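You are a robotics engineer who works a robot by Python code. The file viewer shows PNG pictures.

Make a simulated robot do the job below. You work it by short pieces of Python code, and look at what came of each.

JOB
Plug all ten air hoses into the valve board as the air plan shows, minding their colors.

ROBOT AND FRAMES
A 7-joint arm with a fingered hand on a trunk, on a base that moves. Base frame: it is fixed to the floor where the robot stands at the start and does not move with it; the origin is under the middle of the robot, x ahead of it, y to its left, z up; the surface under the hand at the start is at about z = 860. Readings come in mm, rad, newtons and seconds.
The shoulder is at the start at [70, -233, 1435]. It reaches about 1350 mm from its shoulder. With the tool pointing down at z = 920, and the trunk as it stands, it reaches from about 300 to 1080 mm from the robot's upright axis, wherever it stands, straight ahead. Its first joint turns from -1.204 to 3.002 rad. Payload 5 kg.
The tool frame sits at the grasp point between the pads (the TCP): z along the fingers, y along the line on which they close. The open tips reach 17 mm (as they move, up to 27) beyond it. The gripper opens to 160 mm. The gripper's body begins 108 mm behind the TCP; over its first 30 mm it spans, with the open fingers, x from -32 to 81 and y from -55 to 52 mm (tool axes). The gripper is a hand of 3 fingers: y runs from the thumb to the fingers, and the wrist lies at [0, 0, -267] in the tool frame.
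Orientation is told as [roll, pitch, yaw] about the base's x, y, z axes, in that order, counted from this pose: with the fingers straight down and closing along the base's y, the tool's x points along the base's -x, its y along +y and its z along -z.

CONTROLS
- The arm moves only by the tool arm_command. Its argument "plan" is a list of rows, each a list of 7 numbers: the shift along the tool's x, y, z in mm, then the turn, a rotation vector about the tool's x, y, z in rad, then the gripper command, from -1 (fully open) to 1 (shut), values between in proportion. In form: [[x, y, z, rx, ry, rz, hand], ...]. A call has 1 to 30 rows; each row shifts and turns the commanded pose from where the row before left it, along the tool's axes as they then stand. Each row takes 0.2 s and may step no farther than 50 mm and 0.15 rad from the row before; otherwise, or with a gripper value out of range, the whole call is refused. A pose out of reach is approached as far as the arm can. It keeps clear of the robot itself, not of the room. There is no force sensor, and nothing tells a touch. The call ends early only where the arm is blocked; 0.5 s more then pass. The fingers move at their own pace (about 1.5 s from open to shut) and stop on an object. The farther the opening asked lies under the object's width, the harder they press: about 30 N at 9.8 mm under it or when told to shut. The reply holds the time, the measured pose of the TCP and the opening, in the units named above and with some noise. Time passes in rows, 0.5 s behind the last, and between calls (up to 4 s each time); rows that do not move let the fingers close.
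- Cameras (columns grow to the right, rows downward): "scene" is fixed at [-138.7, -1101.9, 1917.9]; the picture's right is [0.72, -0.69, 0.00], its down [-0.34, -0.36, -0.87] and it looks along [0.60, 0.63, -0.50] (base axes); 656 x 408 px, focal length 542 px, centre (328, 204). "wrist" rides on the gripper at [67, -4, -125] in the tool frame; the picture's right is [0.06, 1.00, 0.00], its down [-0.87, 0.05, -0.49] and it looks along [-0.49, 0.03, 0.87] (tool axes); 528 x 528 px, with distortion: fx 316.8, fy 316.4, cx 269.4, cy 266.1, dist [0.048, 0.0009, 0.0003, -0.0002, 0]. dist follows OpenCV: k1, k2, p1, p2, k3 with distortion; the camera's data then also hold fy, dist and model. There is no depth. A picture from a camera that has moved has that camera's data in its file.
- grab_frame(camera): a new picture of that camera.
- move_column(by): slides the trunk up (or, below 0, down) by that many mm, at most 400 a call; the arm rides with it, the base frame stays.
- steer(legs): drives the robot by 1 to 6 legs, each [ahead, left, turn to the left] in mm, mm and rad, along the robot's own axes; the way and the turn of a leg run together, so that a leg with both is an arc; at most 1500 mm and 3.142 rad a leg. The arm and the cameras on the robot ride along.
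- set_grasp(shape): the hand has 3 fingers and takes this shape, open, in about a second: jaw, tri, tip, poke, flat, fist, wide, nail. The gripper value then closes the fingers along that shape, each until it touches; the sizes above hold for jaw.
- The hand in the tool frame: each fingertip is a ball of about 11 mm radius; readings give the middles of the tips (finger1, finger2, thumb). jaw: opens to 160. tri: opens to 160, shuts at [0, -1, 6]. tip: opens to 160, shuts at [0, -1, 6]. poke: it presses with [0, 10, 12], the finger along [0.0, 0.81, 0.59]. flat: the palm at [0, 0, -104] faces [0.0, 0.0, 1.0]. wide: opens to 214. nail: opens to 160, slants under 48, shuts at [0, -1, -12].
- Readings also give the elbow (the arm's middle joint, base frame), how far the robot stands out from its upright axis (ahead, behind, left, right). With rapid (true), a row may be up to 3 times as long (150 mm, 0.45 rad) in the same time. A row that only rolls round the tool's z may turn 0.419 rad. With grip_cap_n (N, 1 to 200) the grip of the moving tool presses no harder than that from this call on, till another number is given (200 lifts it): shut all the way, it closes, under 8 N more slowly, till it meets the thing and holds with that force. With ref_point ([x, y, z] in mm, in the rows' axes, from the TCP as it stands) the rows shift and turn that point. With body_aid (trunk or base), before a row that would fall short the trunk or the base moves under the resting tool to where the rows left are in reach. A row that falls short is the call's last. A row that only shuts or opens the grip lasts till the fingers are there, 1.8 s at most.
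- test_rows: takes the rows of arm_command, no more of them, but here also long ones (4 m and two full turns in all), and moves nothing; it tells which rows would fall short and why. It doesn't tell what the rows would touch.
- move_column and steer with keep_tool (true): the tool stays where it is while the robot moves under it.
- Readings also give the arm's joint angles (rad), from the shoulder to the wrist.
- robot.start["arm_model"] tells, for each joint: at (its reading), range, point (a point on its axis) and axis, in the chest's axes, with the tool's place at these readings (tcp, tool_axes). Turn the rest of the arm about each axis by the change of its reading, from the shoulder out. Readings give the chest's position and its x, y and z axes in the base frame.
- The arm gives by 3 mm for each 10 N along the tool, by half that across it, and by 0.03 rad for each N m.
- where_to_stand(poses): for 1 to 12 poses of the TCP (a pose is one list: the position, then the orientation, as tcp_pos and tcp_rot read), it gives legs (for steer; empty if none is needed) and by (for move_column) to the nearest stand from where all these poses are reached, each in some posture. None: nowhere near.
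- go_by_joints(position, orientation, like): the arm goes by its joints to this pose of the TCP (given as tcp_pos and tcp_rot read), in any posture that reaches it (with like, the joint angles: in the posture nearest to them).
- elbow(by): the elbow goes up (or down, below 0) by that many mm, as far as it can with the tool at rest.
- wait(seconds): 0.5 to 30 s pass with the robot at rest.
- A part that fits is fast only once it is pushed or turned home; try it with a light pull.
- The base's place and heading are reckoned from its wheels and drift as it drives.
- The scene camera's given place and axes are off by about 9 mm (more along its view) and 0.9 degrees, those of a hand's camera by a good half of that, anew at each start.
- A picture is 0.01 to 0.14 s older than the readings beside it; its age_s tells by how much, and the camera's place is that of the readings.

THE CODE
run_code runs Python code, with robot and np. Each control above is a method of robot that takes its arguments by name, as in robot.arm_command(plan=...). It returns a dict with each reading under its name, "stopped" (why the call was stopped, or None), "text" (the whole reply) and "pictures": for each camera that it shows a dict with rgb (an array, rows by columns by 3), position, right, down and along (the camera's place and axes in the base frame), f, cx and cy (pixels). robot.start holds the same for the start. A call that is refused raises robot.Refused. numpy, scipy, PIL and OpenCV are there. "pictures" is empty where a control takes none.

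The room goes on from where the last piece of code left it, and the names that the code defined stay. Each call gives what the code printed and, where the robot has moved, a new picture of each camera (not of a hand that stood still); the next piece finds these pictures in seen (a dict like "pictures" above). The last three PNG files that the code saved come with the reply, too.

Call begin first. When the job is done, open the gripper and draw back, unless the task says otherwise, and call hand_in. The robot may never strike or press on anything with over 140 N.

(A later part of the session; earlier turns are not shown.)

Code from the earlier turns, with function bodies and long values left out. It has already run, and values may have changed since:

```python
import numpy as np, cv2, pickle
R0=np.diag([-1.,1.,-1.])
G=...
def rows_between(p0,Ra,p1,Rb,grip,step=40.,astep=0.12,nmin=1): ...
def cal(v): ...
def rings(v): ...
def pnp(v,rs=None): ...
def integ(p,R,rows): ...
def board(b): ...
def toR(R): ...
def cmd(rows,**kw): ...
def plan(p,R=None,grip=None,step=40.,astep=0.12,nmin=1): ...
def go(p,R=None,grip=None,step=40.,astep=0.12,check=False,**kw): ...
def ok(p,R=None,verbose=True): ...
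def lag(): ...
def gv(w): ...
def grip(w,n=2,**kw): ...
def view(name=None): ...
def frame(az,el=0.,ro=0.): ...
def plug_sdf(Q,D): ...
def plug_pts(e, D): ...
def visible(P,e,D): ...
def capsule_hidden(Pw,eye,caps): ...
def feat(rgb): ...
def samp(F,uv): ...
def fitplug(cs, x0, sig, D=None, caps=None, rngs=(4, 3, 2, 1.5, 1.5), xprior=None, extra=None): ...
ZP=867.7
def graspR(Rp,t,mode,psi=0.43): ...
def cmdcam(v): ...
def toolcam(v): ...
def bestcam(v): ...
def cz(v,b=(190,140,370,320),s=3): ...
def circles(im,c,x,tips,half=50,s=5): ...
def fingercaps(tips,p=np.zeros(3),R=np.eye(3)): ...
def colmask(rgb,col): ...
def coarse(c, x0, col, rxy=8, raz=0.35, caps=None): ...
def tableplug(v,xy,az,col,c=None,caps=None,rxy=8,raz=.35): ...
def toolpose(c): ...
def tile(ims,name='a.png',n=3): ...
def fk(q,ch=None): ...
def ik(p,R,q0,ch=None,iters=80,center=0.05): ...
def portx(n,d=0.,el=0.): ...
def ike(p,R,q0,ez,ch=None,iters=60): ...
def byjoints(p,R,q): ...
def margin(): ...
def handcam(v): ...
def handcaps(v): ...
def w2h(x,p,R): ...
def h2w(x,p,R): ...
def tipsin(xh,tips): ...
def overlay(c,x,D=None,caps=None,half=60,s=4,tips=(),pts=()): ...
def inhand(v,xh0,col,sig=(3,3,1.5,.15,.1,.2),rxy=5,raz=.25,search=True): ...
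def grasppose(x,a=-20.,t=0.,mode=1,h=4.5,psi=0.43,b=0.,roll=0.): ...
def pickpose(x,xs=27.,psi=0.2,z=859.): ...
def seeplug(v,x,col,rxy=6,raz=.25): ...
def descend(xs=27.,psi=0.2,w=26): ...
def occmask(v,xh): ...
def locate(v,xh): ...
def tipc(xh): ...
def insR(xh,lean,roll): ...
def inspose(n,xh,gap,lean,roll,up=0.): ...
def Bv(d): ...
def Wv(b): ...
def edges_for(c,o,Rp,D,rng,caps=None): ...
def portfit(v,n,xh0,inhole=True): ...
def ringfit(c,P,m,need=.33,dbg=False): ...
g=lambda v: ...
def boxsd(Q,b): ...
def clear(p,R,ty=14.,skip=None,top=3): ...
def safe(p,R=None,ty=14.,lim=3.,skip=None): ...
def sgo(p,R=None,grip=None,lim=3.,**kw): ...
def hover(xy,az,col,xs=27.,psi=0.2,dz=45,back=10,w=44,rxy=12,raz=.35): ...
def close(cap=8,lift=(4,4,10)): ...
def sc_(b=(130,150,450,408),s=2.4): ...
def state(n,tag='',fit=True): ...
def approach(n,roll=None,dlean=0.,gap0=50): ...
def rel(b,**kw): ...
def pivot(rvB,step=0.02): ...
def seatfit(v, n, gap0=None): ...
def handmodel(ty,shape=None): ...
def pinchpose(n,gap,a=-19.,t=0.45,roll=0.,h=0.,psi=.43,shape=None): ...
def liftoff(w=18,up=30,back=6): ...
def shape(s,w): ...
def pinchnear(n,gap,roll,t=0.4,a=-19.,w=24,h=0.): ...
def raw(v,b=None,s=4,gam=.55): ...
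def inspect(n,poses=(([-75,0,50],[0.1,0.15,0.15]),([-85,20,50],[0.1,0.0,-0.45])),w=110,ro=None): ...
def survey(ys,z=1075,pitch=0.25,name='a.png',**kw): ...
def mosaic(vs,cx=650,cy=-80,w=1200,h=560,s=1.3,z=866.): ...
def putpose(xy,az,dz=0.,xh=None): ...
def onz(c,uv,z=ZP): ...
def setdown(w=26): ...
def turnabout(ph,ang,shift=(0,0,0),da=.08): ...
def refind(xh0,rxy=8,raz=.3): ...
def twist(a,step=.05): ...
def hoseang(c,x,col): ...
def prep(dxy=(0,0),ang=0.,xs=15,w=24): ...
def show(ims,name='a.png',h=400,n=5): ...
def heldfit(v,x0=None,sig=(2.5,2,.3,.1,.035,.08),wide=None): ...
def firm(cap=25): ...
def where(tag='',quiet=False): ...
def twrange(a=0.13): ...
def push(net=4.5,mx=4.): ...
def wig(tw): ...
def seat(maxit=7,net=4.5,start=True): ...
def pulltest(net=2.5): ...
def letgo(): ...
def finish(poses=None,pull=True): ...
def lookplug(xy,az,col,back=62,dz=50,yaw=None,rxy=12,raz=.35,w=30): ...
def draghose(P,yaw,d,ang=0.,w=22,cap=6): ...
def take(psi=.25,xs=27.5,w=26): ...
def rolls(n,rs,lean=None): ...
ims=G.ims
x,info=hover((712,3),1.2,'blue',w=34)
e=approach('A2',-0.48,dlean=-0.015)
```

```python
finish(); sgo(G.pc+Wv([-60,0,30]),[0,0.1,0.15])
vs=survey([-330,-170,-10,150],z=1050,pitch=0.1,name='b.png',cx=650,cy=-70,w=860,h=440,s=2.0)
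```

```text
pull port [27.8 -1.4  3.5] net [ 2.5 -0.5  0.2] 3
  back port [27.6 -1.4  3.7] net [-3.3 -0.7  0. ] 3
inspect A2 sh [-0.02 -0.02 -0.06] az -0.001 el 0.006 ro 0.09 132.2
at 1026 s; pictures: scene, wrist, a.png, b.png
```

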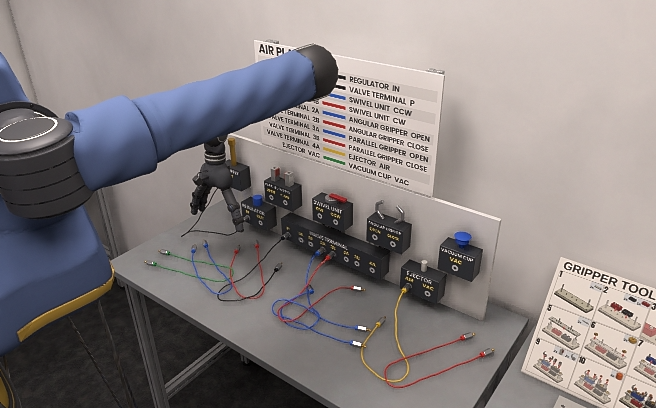

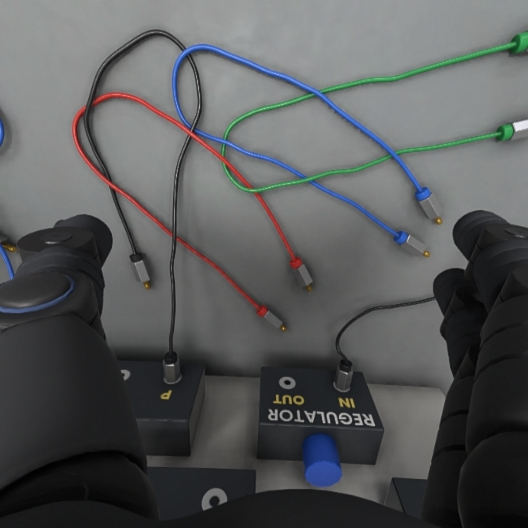

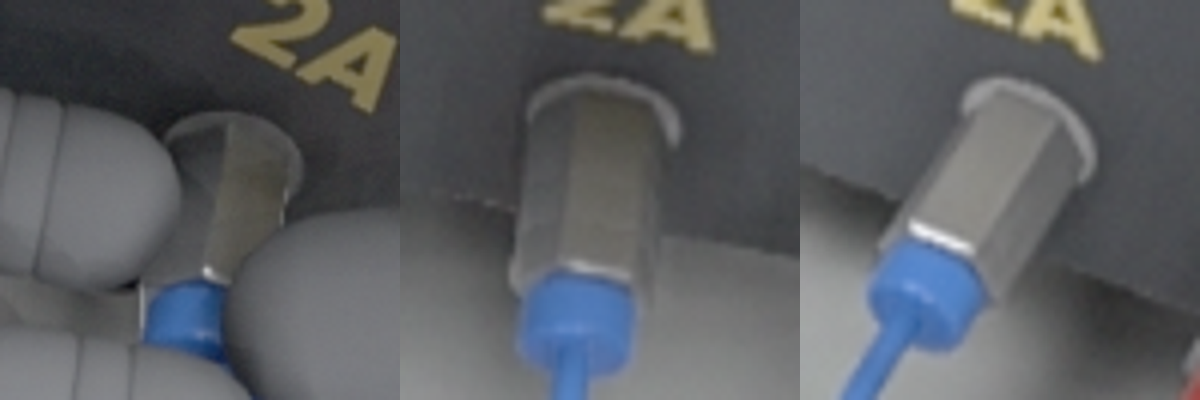

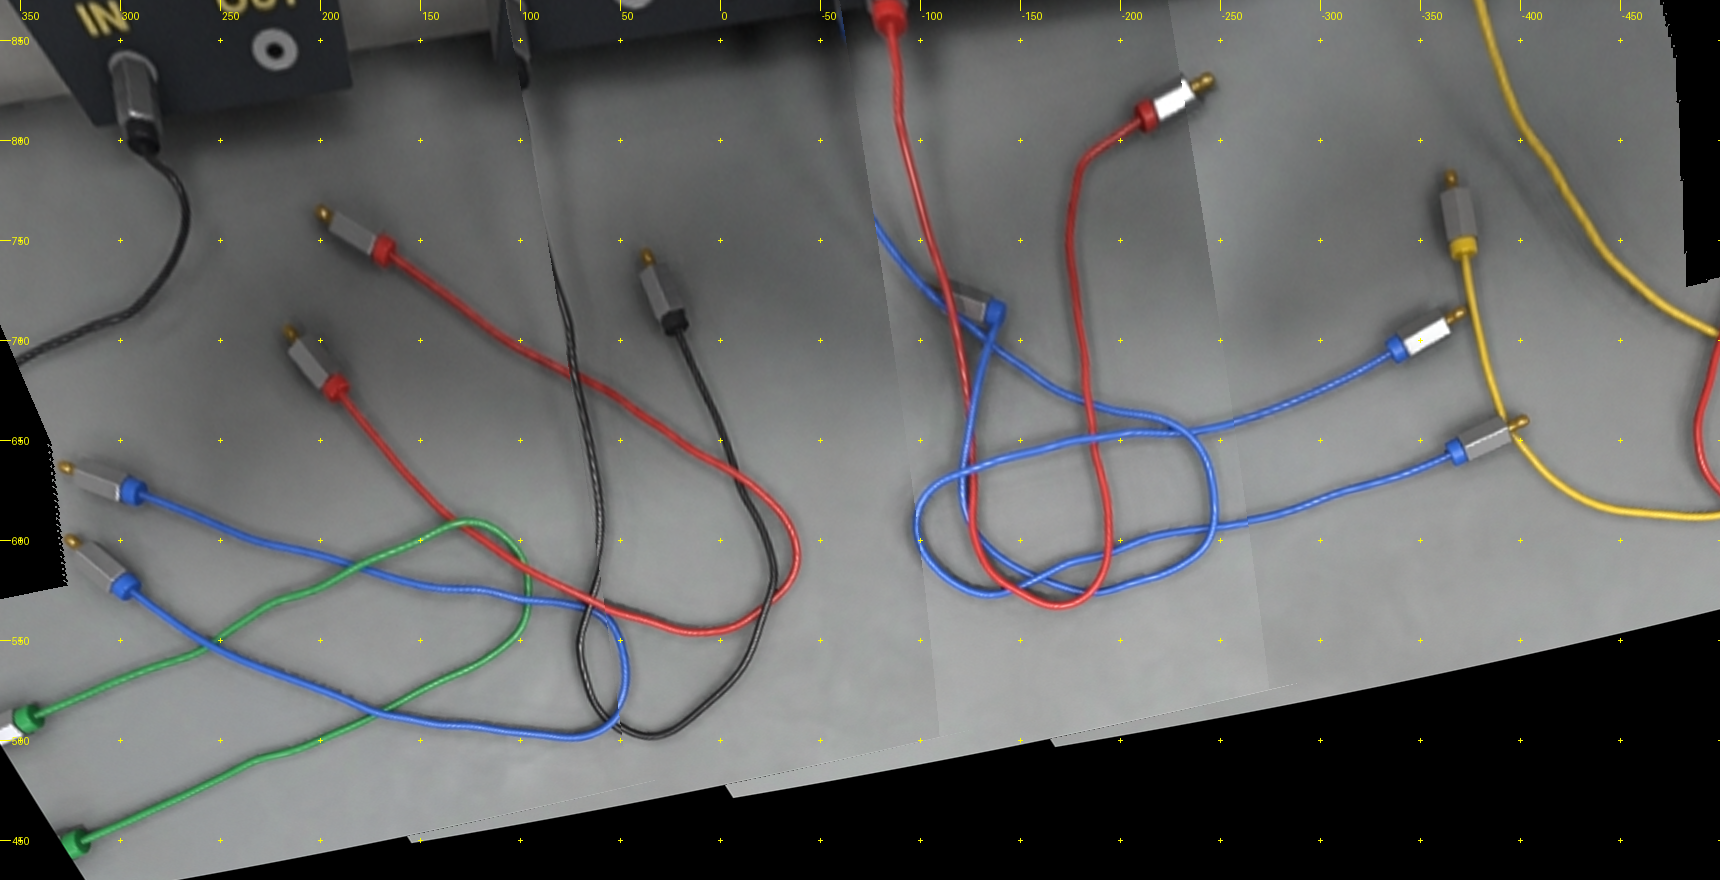

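```python
src='''
def turnabout(ph,ang,shift=(0,0,0),da=.08,lim=1.):
    piv=G.pc+(G.Rc@R0)@np.r_[ph,0]; rows=[]; pc,Rc=G.pc.copy(),G.Rc.copy(); p0,Rs=pc.copy(),Rc.copy()
    for f in np.linspace(0,1,int(max(abs(ang)/da,np.linalg.norm(shift)/5))+2)[1:]:
        Rr=frame(ang*f); pn=piv+Rr@(p0-piv)+f*np.array(shift,float); Rn=Rr@Rs; cl=clear(pn,Rn,16,None,1)
        if cl and cl[0][0]<lim: raise RuntimeError('too close %s'%cl)
        rows+=rows_between(pc,Rc,pn,Rn,G.grip,40,.14,1); pc,Rc=pn,Rn
    cmd(rows)
'''
open('lib36.py','w').write(src); exec(src)
x=np.array([757,190,ZP,.98,0,.54])
for dz in (45,30,15,0):
    p,R=pickpose(x,13,0.); print(dz,clear(p+[0,0,dz],R,22))
x2=np.array([712,160,ZP,1.1,0,.54]); print(clear(*pickpose(x2,27.5,.15),24))
x,info=hover((757,190),0.98,'red',xs=13,psi=0,w=24,back=0); print(hoseang(cal(G.views[-1]),x,'red')); show(G.ims)
```

```text
45 [(-2.4, 'palm', 'pg'), (2.7, 'th2', 'pg'), (6.1, 'th1', 'term')]
30 [(-2.4, 'palm', 'pg'), (6.1, 'th1', 'term'), (6.1, 'th2', 'term')]
15 [(-2.4, 'palm', 'pg'), (6.1, 'th1', 'term'), (6.1, 'th2', 'term')]
0 [(0.9, 'palm', 'pg'), (2.3, 'palm', 'reg'), (6.1, 'th1', 'term')]
[(11.0, 'th1', 'plugP'), (11.0, 'th2', 'plugP'), (24.0, 'th1', 'term')]
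Traceback (most recent call last):
  File "code130", line 15, in <module>
    x,info=hover((757,190),0.98,'red',xs=13,psi=0,w=24,back=0); print(hoseang(cal(G.views[-1]),x,'red')); show(G.ims)
           ~~~~~^^^^^^^^^^^^^^^^^^^^^^^^^^^^^^^^^^^^^^^^^^^^^^
RuntimeError: too close (-2.4, 'palm', 'pg')
at 1030 s; pictures: scene, wrist
```

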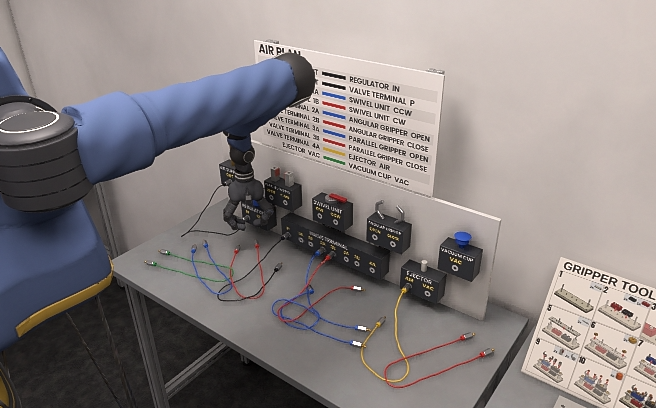

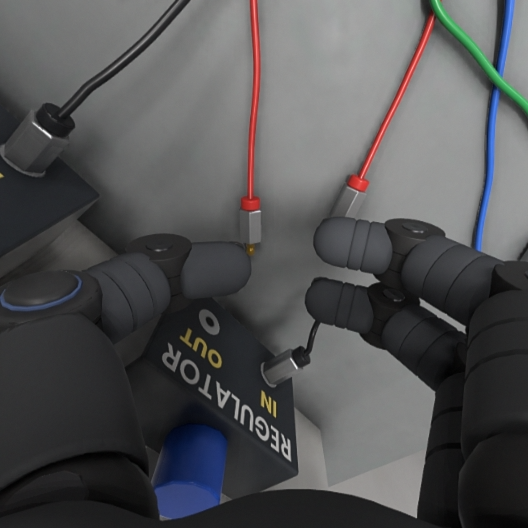

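```python
v=view(); x,info,c=seeplug(v,np.array([757,190,ZP,.98,0,.54]),'red',10,.3); G.x=x; G.col='red'; print(x,info['score'])
for xs in (15,19,23,27.5,35,45,60):
    print(xs,[(psi,min(clear(pickpose(x,xs,psi)[0]+[0,0,dz],pickpose(x,xs,psi)[1],22,None,1)[0] for dz in (0,20))[0]) for psi in (-.3,-.15,0,.15,.3,.45,.6)])
```

```text
[759.402 193.096 867.7     1.017  -0.      0.555] 84.5
15 [(-0.3, 1.6), (-0.15, -1.6), (0, -4.8), (0.15, -7.3), (0.3, -8.1), (0.45, -13.0), (0.6, -19.3)]
19 [(-0.3, 1.3), (-0.15, 0.3), (0, -2.2), (0.15, -4.7), (0.3, -6.1), (0.45, -9.1), (0.6, -15.4)]
23 [(-0.3, 2.0), (-0.15, -1.3), (0, 0.4), (0.15, -2.0), (0.3, -3.5), (0.45, -4.9), (0.6, -11.4)]
27.5 [(-0.3, 3.6), (-0.15, -2.1), (0, -0.2), (0.15, 0.9), (0.3, -0.4), (0.45, -0.6), (0.6, -6.9)]
35 [(-0.3, 3.3), (-0.15, -0.8), (0, -3.5), (0.15, 1.4), (0.3, 4.7), (0.45, 4.8), (0.6, 0.5)]
45 [(-0.3, -2.8), (-0.15, 1.5), (0, -2.8), (0.15, -3.8), (0.3, 1.7), (0.45, 9.1), (0.6, 10.6)]
60 [(-0.3, -5.2), (-0.15, -7.7), (0, -2.7), (0.15, -0.6), (0.3, -2.9), (0.45, 0.2), (0.6, 5.6)]
at 1030 s; pictures: none, as the robot has not moved
```

```python
p,R=pickpose(x,48,.5); p=p+4*(R@R0)[:,1]; print(p,clear(p,R,26))
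sgo(G.pc-12*G.n); G.ims=[]
draghose(p,x[3]+.5,(-46,-36),ang=0.,w=30,cap=5); show(G.ims)
```

```text
[730.33  146.594 859.   ] [(9.4, 'th1', 'term'), (9.4, 'th2', 'term'), (17.7, 'th2', 'reg')]
[[15.4, 5.4, -10.6], [-15.0, 5.0, -11.1], [-0.3, -9.4, -12.0]]
at 1044 s; pictures: scene, wrist, a.png
```

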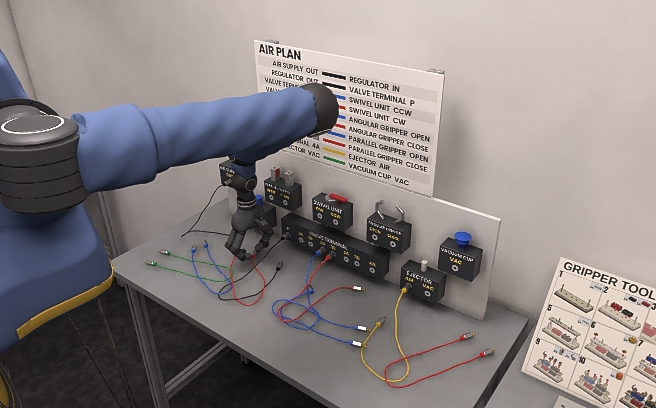

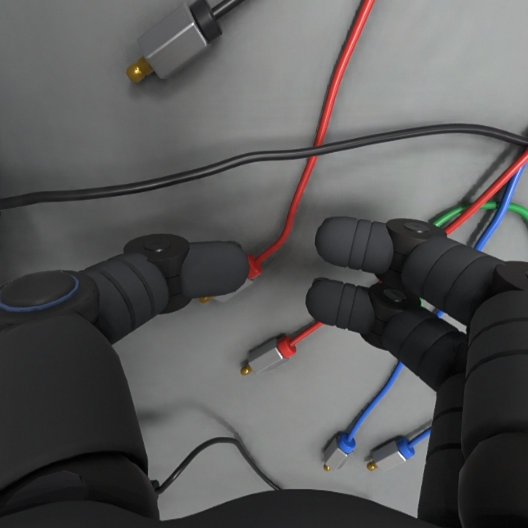

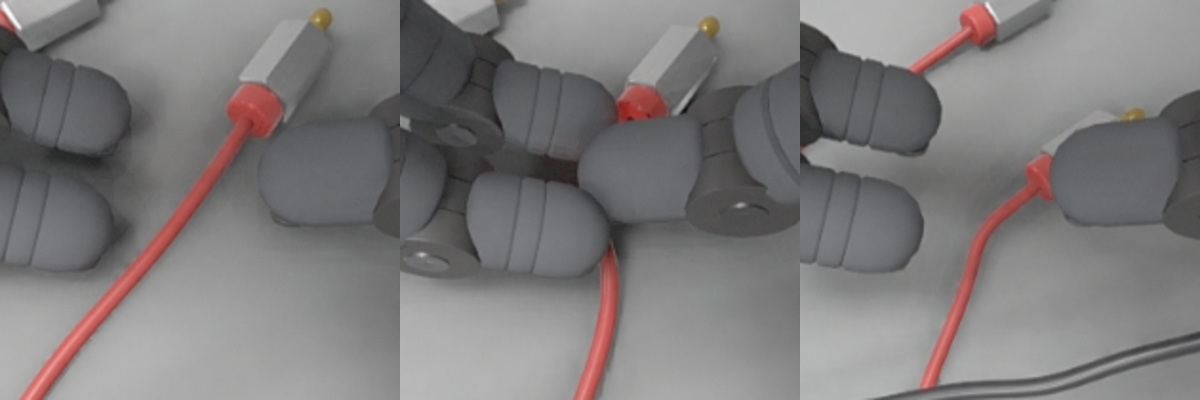

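```python
sgo(G.pc+[0,0,45])
x,info=hover((733,33),0.45,'black',xs=14,psi=0,w=26,back=0)
prep((-2,-52),-0.3,xs=14,w=22); G.park={'blackb':G.x.copy()}; ims=G.ims
sgo(G.pc+[0,0,55])
x,info=hover((724,148),0.65,'red',w=30,rxy=14); print(hoseang(cal(G.views[-1]),x,'red')); show(ims+G.ims)
```

```text
hover [737.513  35.106   0.517] 77.6 1.73 q[ 1.46  0.25 -1.99  1.59 -1.13 -0.13  0.89] m=0.34(j5) elbow [ 620. -340. 1452.] [(31.6, 'th1', 'plugA2'), (31.6, 'th2', 'plugA2')]
 low [ 2.1 -3.   0. ] z 870.6 870.6 73.8
 low [-0.5 -0.6  0. ] z 868.5 869.1 70.9
 down 858.5 857.5 [14.042 -0.274  8.861  0.004 -0.007  0.505] 74.6
plug [741.474 -25.331   0.188] 81.5
hose (np.float64(0.07), 0.42)
hover [719.036 150.409   0.75 ] 79.8 1.91 q[ 1.48  0.09 -2.01  1.54 -1.12 -0.09  0.6 ] m=0.34(j5) elbow [ 630. -254. 1454.] [(7.2, 'th1', 'plugP'), (7.2, 'th2', 'plugP')]
(np.float64(-0.11), 0.93)
at 1065 s; pictures: scene, wrist, a.png
```

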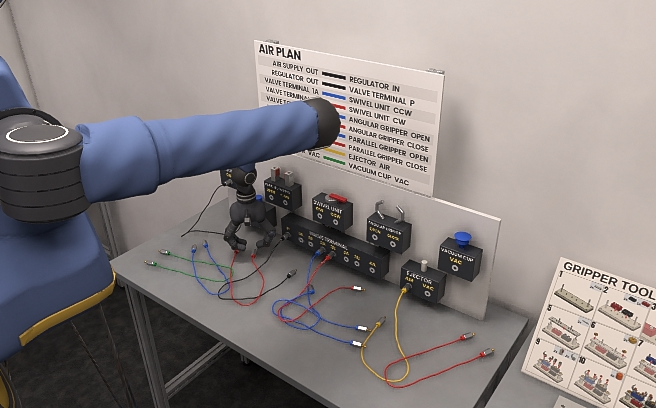

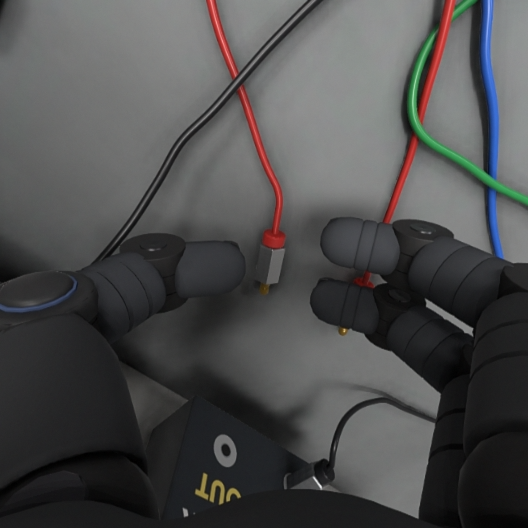

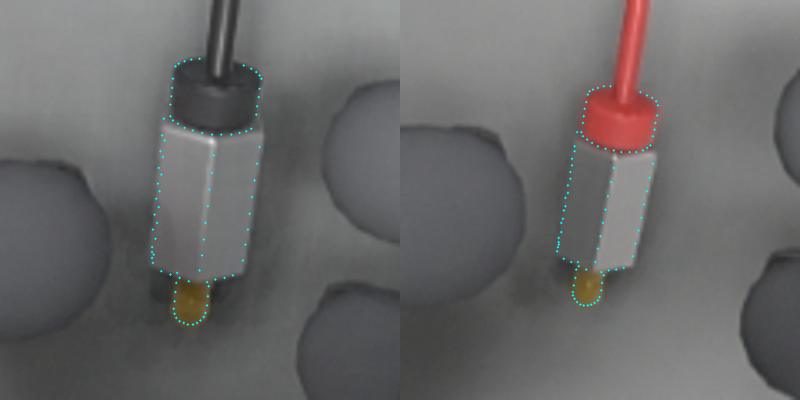

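```python
print(clear(*pickpose(G.x,27.5,.36),24))
if take(psi=.36): rolls('B1',(-.1,-.17,-.25,-.3))
```

```text
[(3.8, 'th1', 'plugP'), (3.8, 'th2', 'plugP'), (30.3, 'th1', 'term')]
 low [ 3.3 -2.6  0. ] z 871.0 870.5 74.2
 low [-0.1 -0.   0. ] z 870.3 870.0 77.8
 down 858.5 856.2 [27.239 -7.185  8.804 -0.365 -0.007  0.516] 81.0
 shut 4.1 [[15.2, 5.1, -11.7], [-15.0, 14.5, -11.1], [0.2, -15.7, -14.0]]
 held 0.3 [[14.8, 3.7, -12.3], [-14.7, 14.0, -10.8], [-0.2, -15.1, -12.1]] [29.667 -1.973  4.283 -0.064 -0.083  0.41 ] 52.9
firm [29.04 -1.64  4.31 -0.08 -0.09  0.44] 48.4 [[15.6, 1.5, -11.9], [-14.7, 14.0, -10.8], [0.7, -14.0, -12.8]]
GOOD
  -0.1 [(3.3, 'palm', 'sw'), (7.5, 'th0', 'plugA2'), (7.5, 'th1', 'plugA2')]
  -0.17 [(3.3, 'palm', 'sw'), (8.4, 'ff2', 'term'), (9.5, 'th1', 'term')]
  -0.25 [(4.1, 'palm', 'sw'), (8.4, 'ff2', 'term'), (10.1, 'th1', 'term')]
  -0.3 [(6.4, 'palm', 'sw'), (6.9, 'box', 'pg'), (8.4, 'ff2', 'term')]
at 1078 s; pictures: scene, wrist, a.png
```

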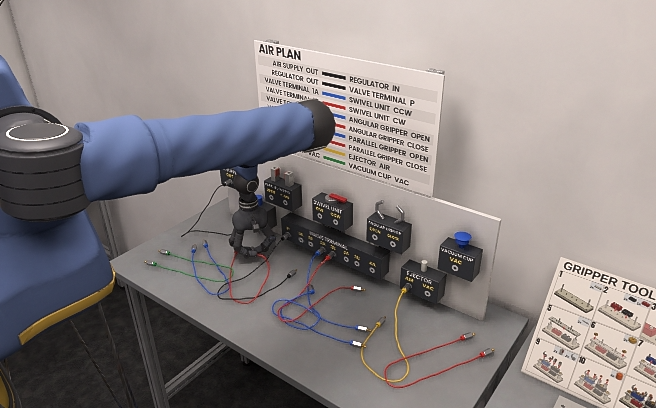

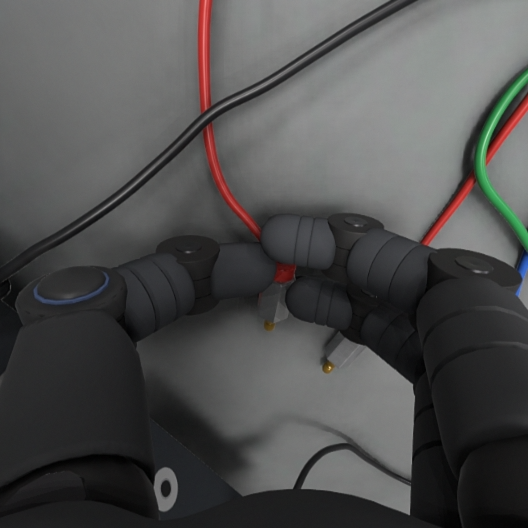

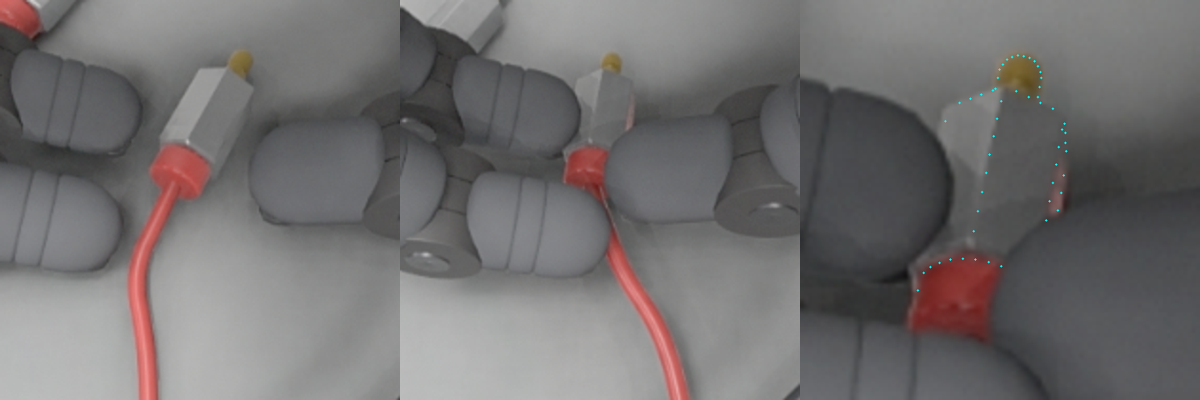

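```python
sgo([690,150,905],step=8); sgo([700,215,915],step=8); sgo([715,130,975],[0,0,0.4],step=8,astep=.08); sgo([735,20,950],[0,0,0.2],step=8)
e=approach('B1',-0.2,dlean=-0.01); show(G.ims)
```

```text
far tip [-49.7   2.5   1.4] az/el -0.013 -0.021 xh [29.19 -1.89  4.25 -0.09 -0.11  0.46] 47.1 ['A1', 'B1'] lag [0.2 2.8 1.5]
near tip [-14.8   1.9   2.9] az/el -0.007 0.009 xh [29.36 -2.18  4.3  -0.09 -0.1   0.45] 46.0 ['A1', 'B1'] lag [0.1 2.3 2.4]
fine tip [-4.8  0.  -0.3] az/el -0.008 -0.004 xh [29.2  -2.13  4.28 -0.09 -0.11  0.44] 47.1 ['A1', 'B1', 'A3'] lag [0.5 2.4 2.2]
q[ 1.47  0.2  -2.01  1.49 -1.25 -0.25  1.06] m=0.22(j5) elbow [ 622. -315. 1461.] [(6.0, 'ff0', 'term'), (6.4, 'palm', 'sw'), (7.4, 'th0', 'plugA2')]
at 1094 s; pictures: scene, wrist, a.png
```

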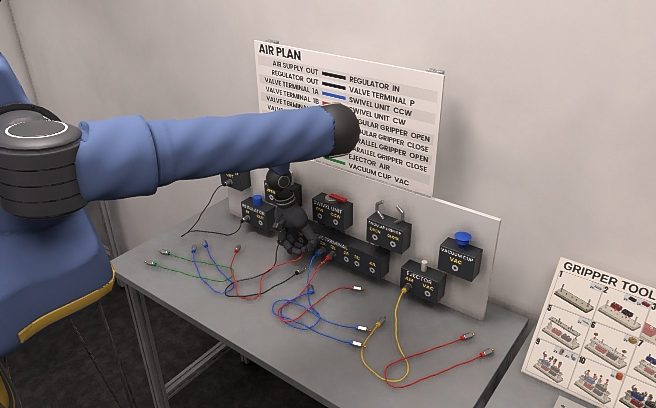

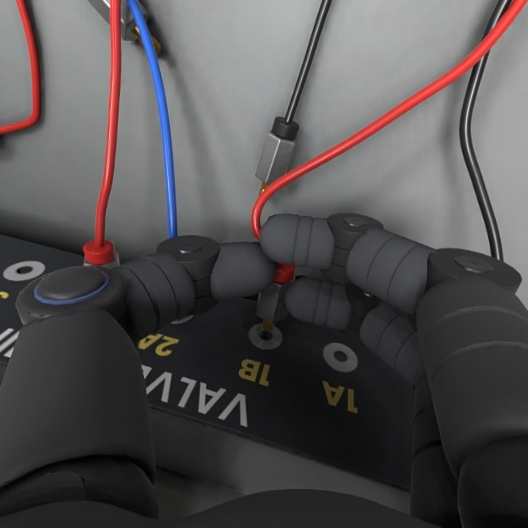

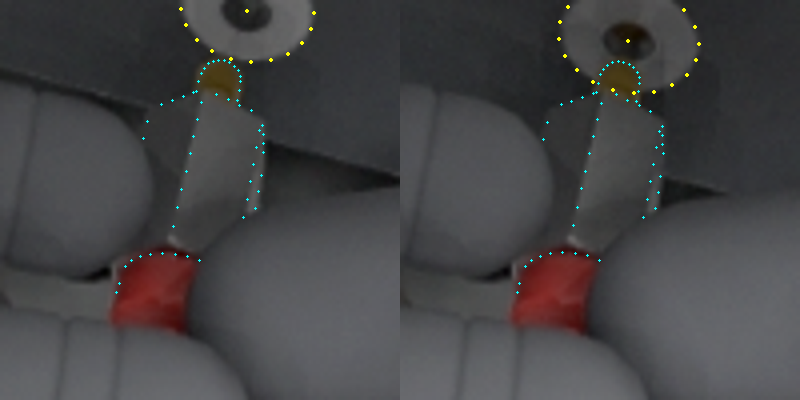

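```python
src='''
def letgo(w=18):
    grip(w,4); go(G.pc-G.Rc[:,2]*26-7*G.n,step=8); rel([-40,0,4])
'''
open('lib37.py','w').write(src); exec(src)
okk=seat(); im=G.ims[-1:]
if okk: finish()
else: show(G.ims[-5:])
```

```text
in port [38.9 -3.3  3. ] net [-1.8  0.2  0.5] 2
  twist range [ 0.12 -0.1 ]
  it0 port [34.1 -2.9  3.9] net [-1.3 -0.1  0. ] 2
  it1 port [31.4 -3.2  3.7] net [-2.2  0.4 -0. ] 1
  it2 port [29.1 -2.4  3.4] net [-2.5 -0.   0.4] 1
  it3 port [28.7 -2.2  3.2] net [-4.  -0.3  0.4] 1
  it4 port [28.3 -1.9  3.3] net [-4.1 -0.5  0.2] 1
  it5 port [28.  -2.4  2.5] net [-4.4  0.   0.8] 1
  HOME?
  pull port [28.6 -2.   3. ] net [ 2.  -0.4  0.3] 1
  back port [28.4 -2.3  3.1] net [-3.8 -0.2  0.3] 1
inspect B1 sh [-0.23  0.07  0.01] az -0.026 el 0.006 ro 0.31 129.0
at 1136 s; pictures: scene, wrist, a.png
```

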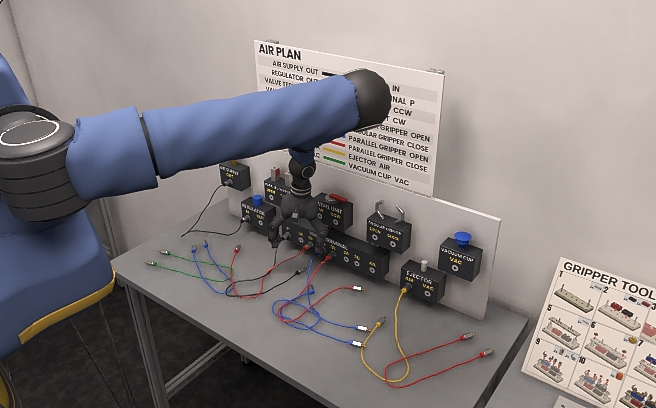

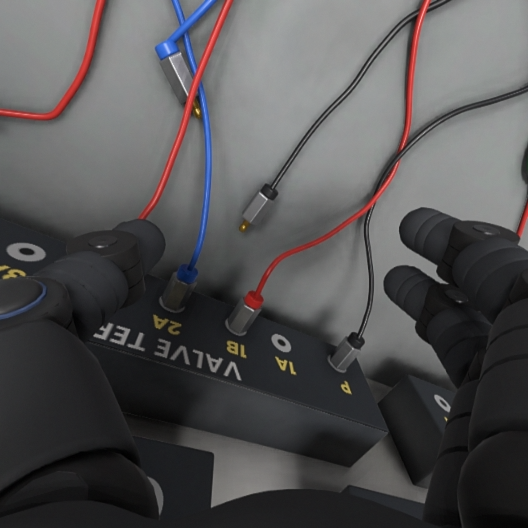

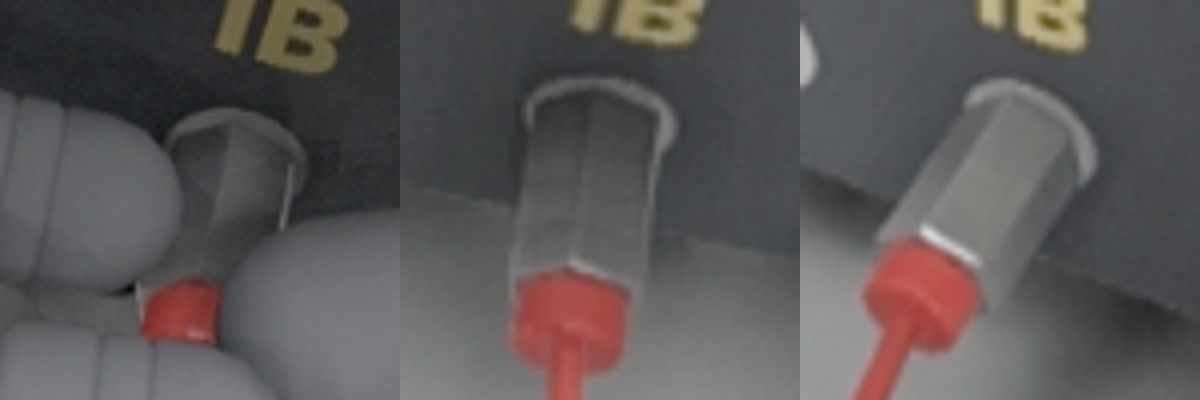

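```python
x,info=hover((741.5,-25.3),0.19,'black',w=28); b=hoseang(cal(G.views[-1]),x,'black'); print(b)
if info['score']>55 and take(psi=float(np.clip(.27-b[0],.15,.4))): rolls('ROUT',(-.1,0,.1,.2))
```

```text
hover [752.972 -21.507   0.507] 17.3 0.55 q[ 1.56  0.31 -2.15  1.69 -0.99 -0.09  0.97] m=0.41(j3) elbow [ 617. -372. 1508.] [(17.3, 'th1', 'plugB2'), (17.3, 'th2', 'plugB2')]
(np.float64(0.4), 0.66)
at 1141 s; pictures: scene, wrist
```

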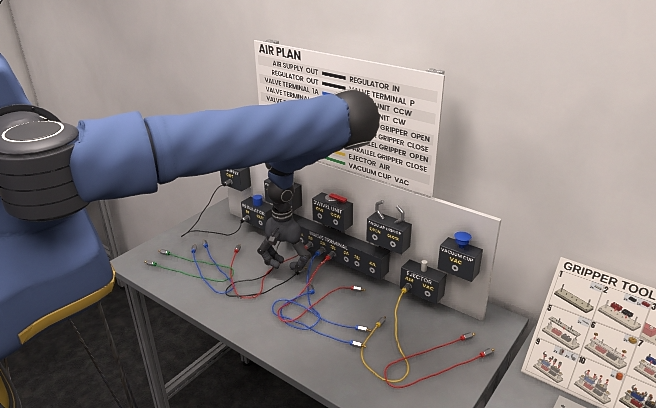

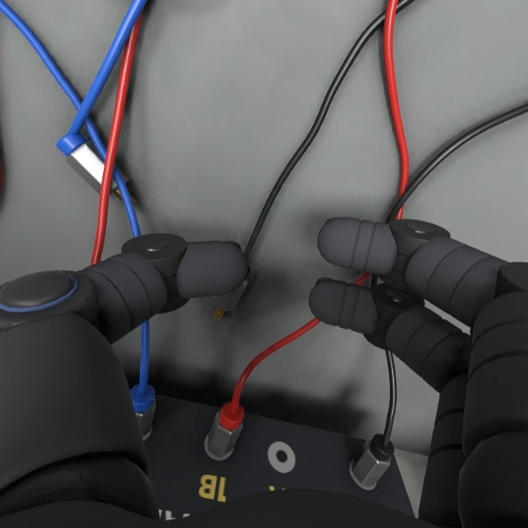

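```python
c=cal(G.views[-1]); t=onz(c,(219,313)); h1=onz(c,(255,245),865); h2=onz(c,(277,190),863); az=np.arctan2(*(h1-h2)[1::-1]); s=t-9*frame(az)[:,0]; print(t,az,s)
print([clear(*pickpose(np.r_[s,az,0,.54],27.5,psi),24,top=2) for psi in (0.1,.25,.4)])
x,info=hover(s[:2],az,'black',w=28,dz=50,back=14); b=hoseang(cal(G.views[-1]),x,'black'); print(b); show(G.ims)
```

```text
[778.975 -35.367 867.7  ] 0.08346180589414916 [770.007 -36.117 867.7  ]
[[(38.8, 'th1', 'plugB2'), (38.8, 'th2', 'plugB2')], [(28.6, 'th1', 'plugB2'), (28.6, 'th2', 'plugB2')], [(19.0, 'th1', 'plugB2'), (19.0, 'th2', 'plugB2')]]
hover [770.168 -38.212   0.027] 78.6 1.76 q[ 1.56  0.32 -2.13  1.65 -1.   -0.06  1.03] m=0.44(j3) elbow [ 613. -382. 1503.] [(35.5, 'th1', 'plugB2'), (35.5, 'th2', 'plugB2')]
(np.float64(0.04), 0.32)
at 1142 s; pictures: scene, wrist, a.png
```

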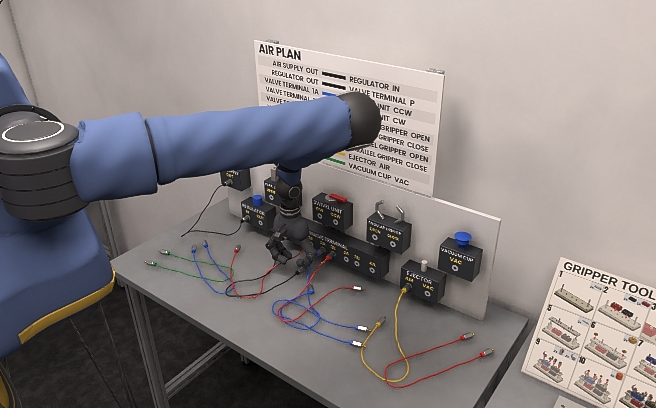

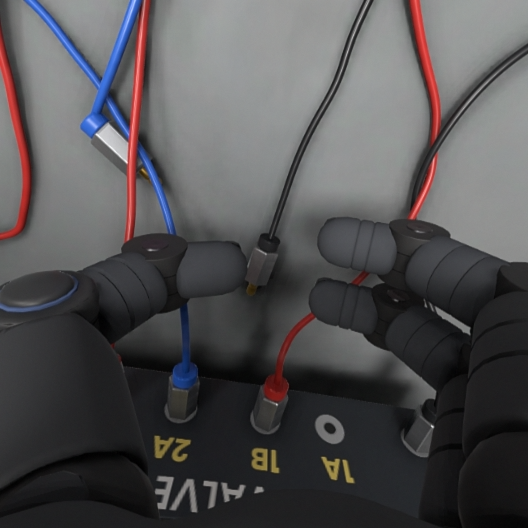

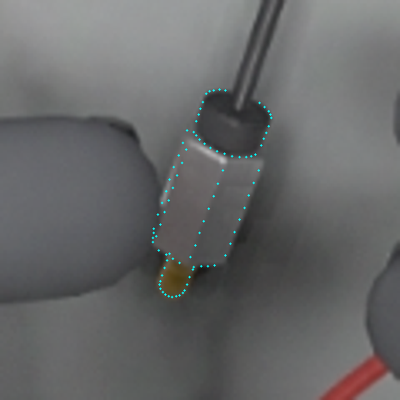

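```python
if take(psi=.23): rolls('ROUT',(-.1,0,.1,.2))
```

```text
low [ 1.4 -2.2  0. ] z 870.7 869.9 75.0
 low [-0.5  0.1  0. ] z 869.7 871.1 76.9
 down 858.1 855.9 [27.637 -5.838  9.251 -0.204 -0.009  0.432] 72.5
 shut 5.7 [[14.7, 5.6, -12.0], [-14.6, 14.8, -12.5], [-0.1, -19.1, -13.0]]
 held 0.4 [[15.2, 5.0, -11.3], [-14.9, 13.3, -10.9], [-0.6, -15.4, -13.2]] [29.593 -2.889  4.289 -0.07  -0.105  0.5  ] 46.4
firm [29.39 -2.39  4.28 -0.08 -0.12  0.47] 44.6 [[15.1, 1.4, -11.2], [-14.9, 13.3, -10.9], [0.5, -13.6, -13.5]]
GOOD
  -0.1 [(6.2, 'ff1', 'plugRIN'), (6.7, 'ff0', 'plugRIN'), (7.7, 'palm', 'pg')]
  0 [(6.5, 'palm', 'pg'), (10.0, 'ff2', 'reg'), (10.5, 'ff0', 'plugRIN')]
  0.1 [(6.5, 'box', 'pg'), (6.5, 'palm', 'pg'), (10.2, 'ff2', 'reg')]
  0.2 [(-6.8, 'box', 'pg'), (6.5, 'palm', 'pg'), (10.1, 'flange', 'pg')]
at 1155 s; pictures: scene, wrist, a.png
```

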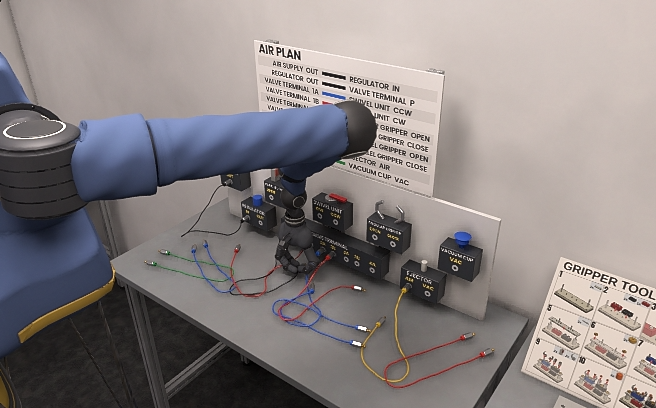

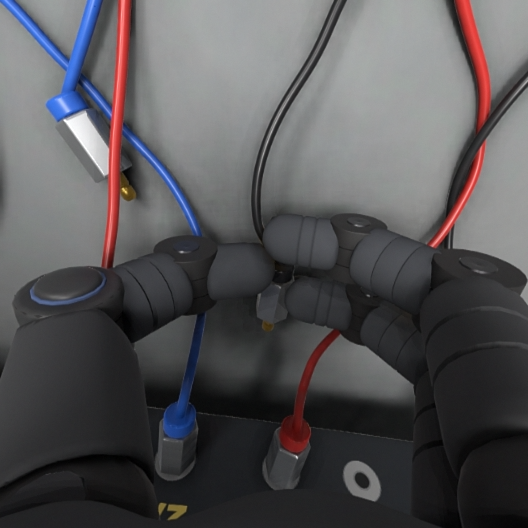

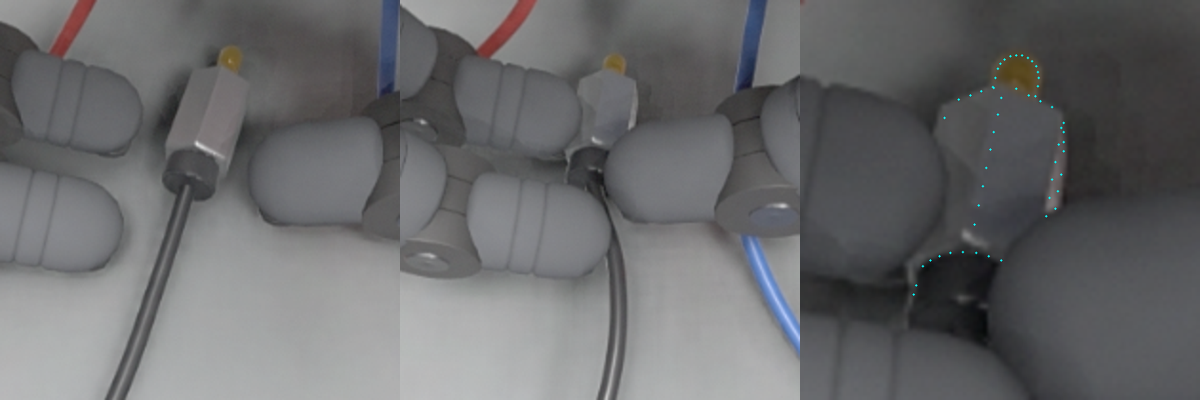

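```python
sgo(G.pc+[-25,0,70],step=8); sgo([700,100,950],[0,0,0.22],step=8); sgo([695,190,935],step=8)
e=approach('ROUT',0.0,dlean=-0.015); show(G.ims)
```

```text
far tip [-50.1   2.9   0.4] az/el -0.008 -0.028 xh [29.24 -2.2   4.24 -0.09 -0.14  0.45] 44.9 ['ROUT'] lag [0.1 2.8 0.4]
near tip [-15.4   2.6   1.1] az/el -0.004 0.006 xh [29.4  -2.29  4.29 -0.09 -0.12  0.42] 45.5 ['ROUT'] lag [-0.5  2.7  0.6]
fine tip [-4.9  0.3 -0.1] az/el -0.005 -0.004 xh [29.17 -2.31  4.27 -0.1  -0.14  0.42] 44.1 ['ROUT'] lag [-0.1  3.1  0.6]
q[ 1.48 -0.04 -2.05  1.38 -1.05 -0.13  1.2 ] m=0.36(j2) elbow [ 626. -171. 1471.] [(5.6, 'ff0', 'reg'), (8.0, 'ff1', 'reg'), (8.7, 'palm', 'pg')]
at 1168 s; pictures: scene, wrist, a.png
```

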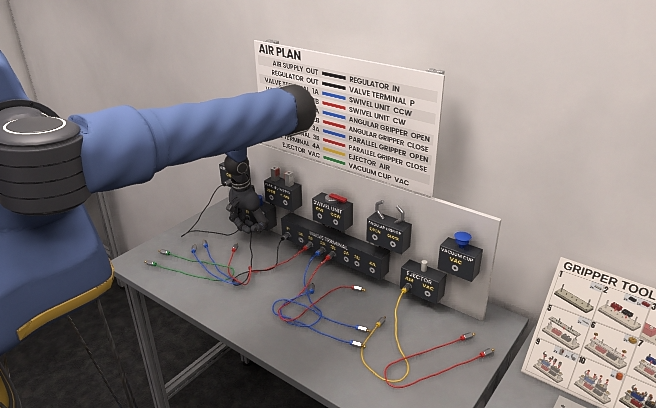

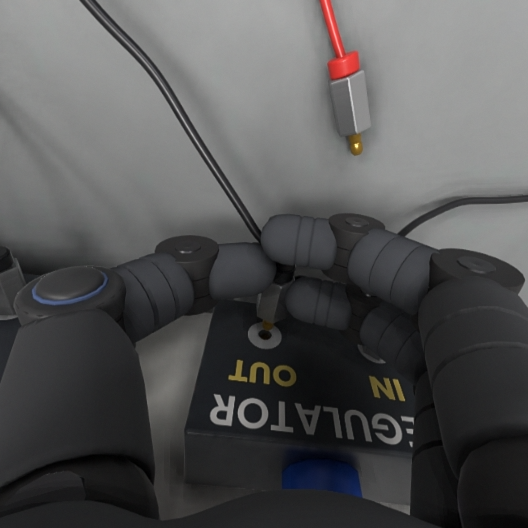

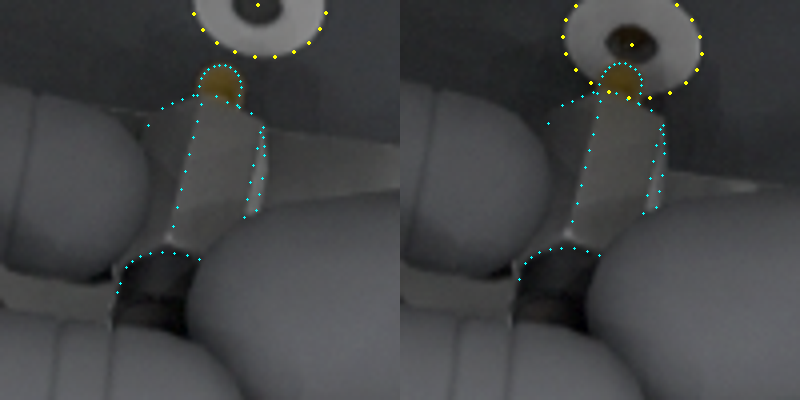

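```python
okk=seat()
if okk: finish()
else: show(G.ims[-5:])
```

```text
in port [39.  -2.8  2.2] net [-1.9 -0.8  0.8] 1
  twist range [ 0.12 -0.12]
  it0 port [34.8 -2.8  3.1] net [-1.8 -0.5  0.3] 1
  it1 port [32.4 -2.5  3. ] net [-2.3 -0.8  0.4] 1
  it2 port [30.3 -2.5  3. ] net [-2.9 -0.6  0.3] 0
  it3 port [30.4 -2.4  3.4] net [-4.5 -0.6 -0.3] 0
  it4 port [29.6 -2.6  2.5] net [-3.9 -0.2  0.3] 0
  it5 port [29.4 -2.8  2.2] net [-4.4 -0.2  0.4] 0
  HOME?
  pull port [29.7 -2.6  2.1] net [ 2.1 -0.4  0.4] 0
  back port [29.7 -2.5  3.4] net [-3.6 -0.4 -0.7] 0
inspect ROUT sh [ 0.36 -0.03  0.01] az -0.022 el 0.017 ro 0.43 112.9
at 1210 s; pictures: scene, wrist, a.png
```

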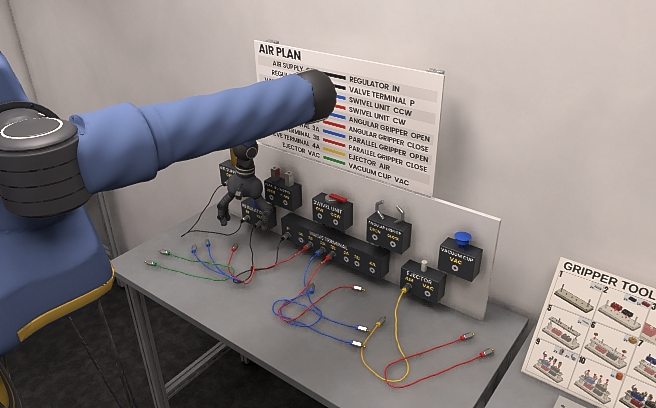

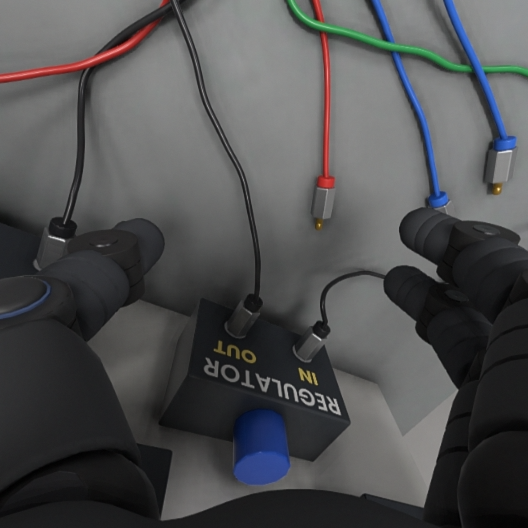

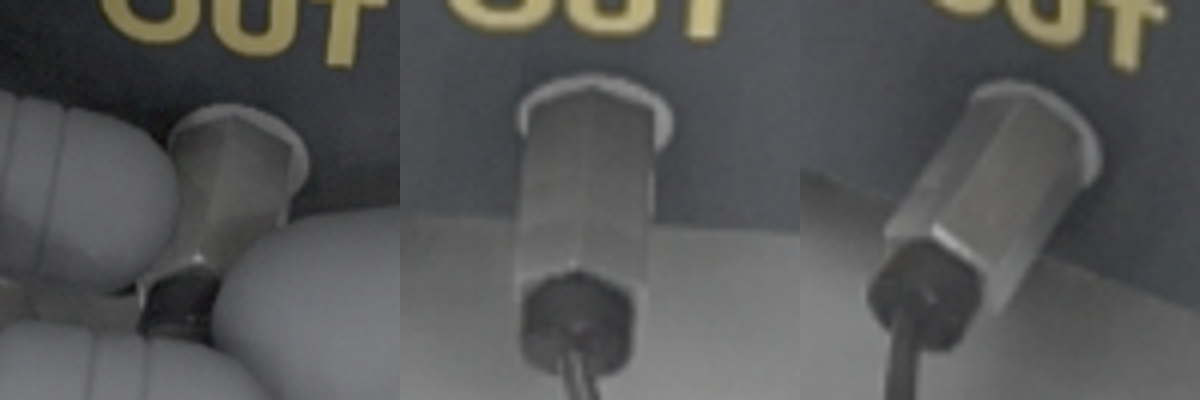

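```python
sgo(G.pc+Wv([-60,0,30]),[0,0.1,0.15])
vs=survey([290,130,-30,-190,-350],z=1050,pitch=0.1,name='b.png',cx=640,cy=-40,w=900,h=440,s=2.0)
```

```text
at 1224 s; pictures: scene, wrist, b.png
```

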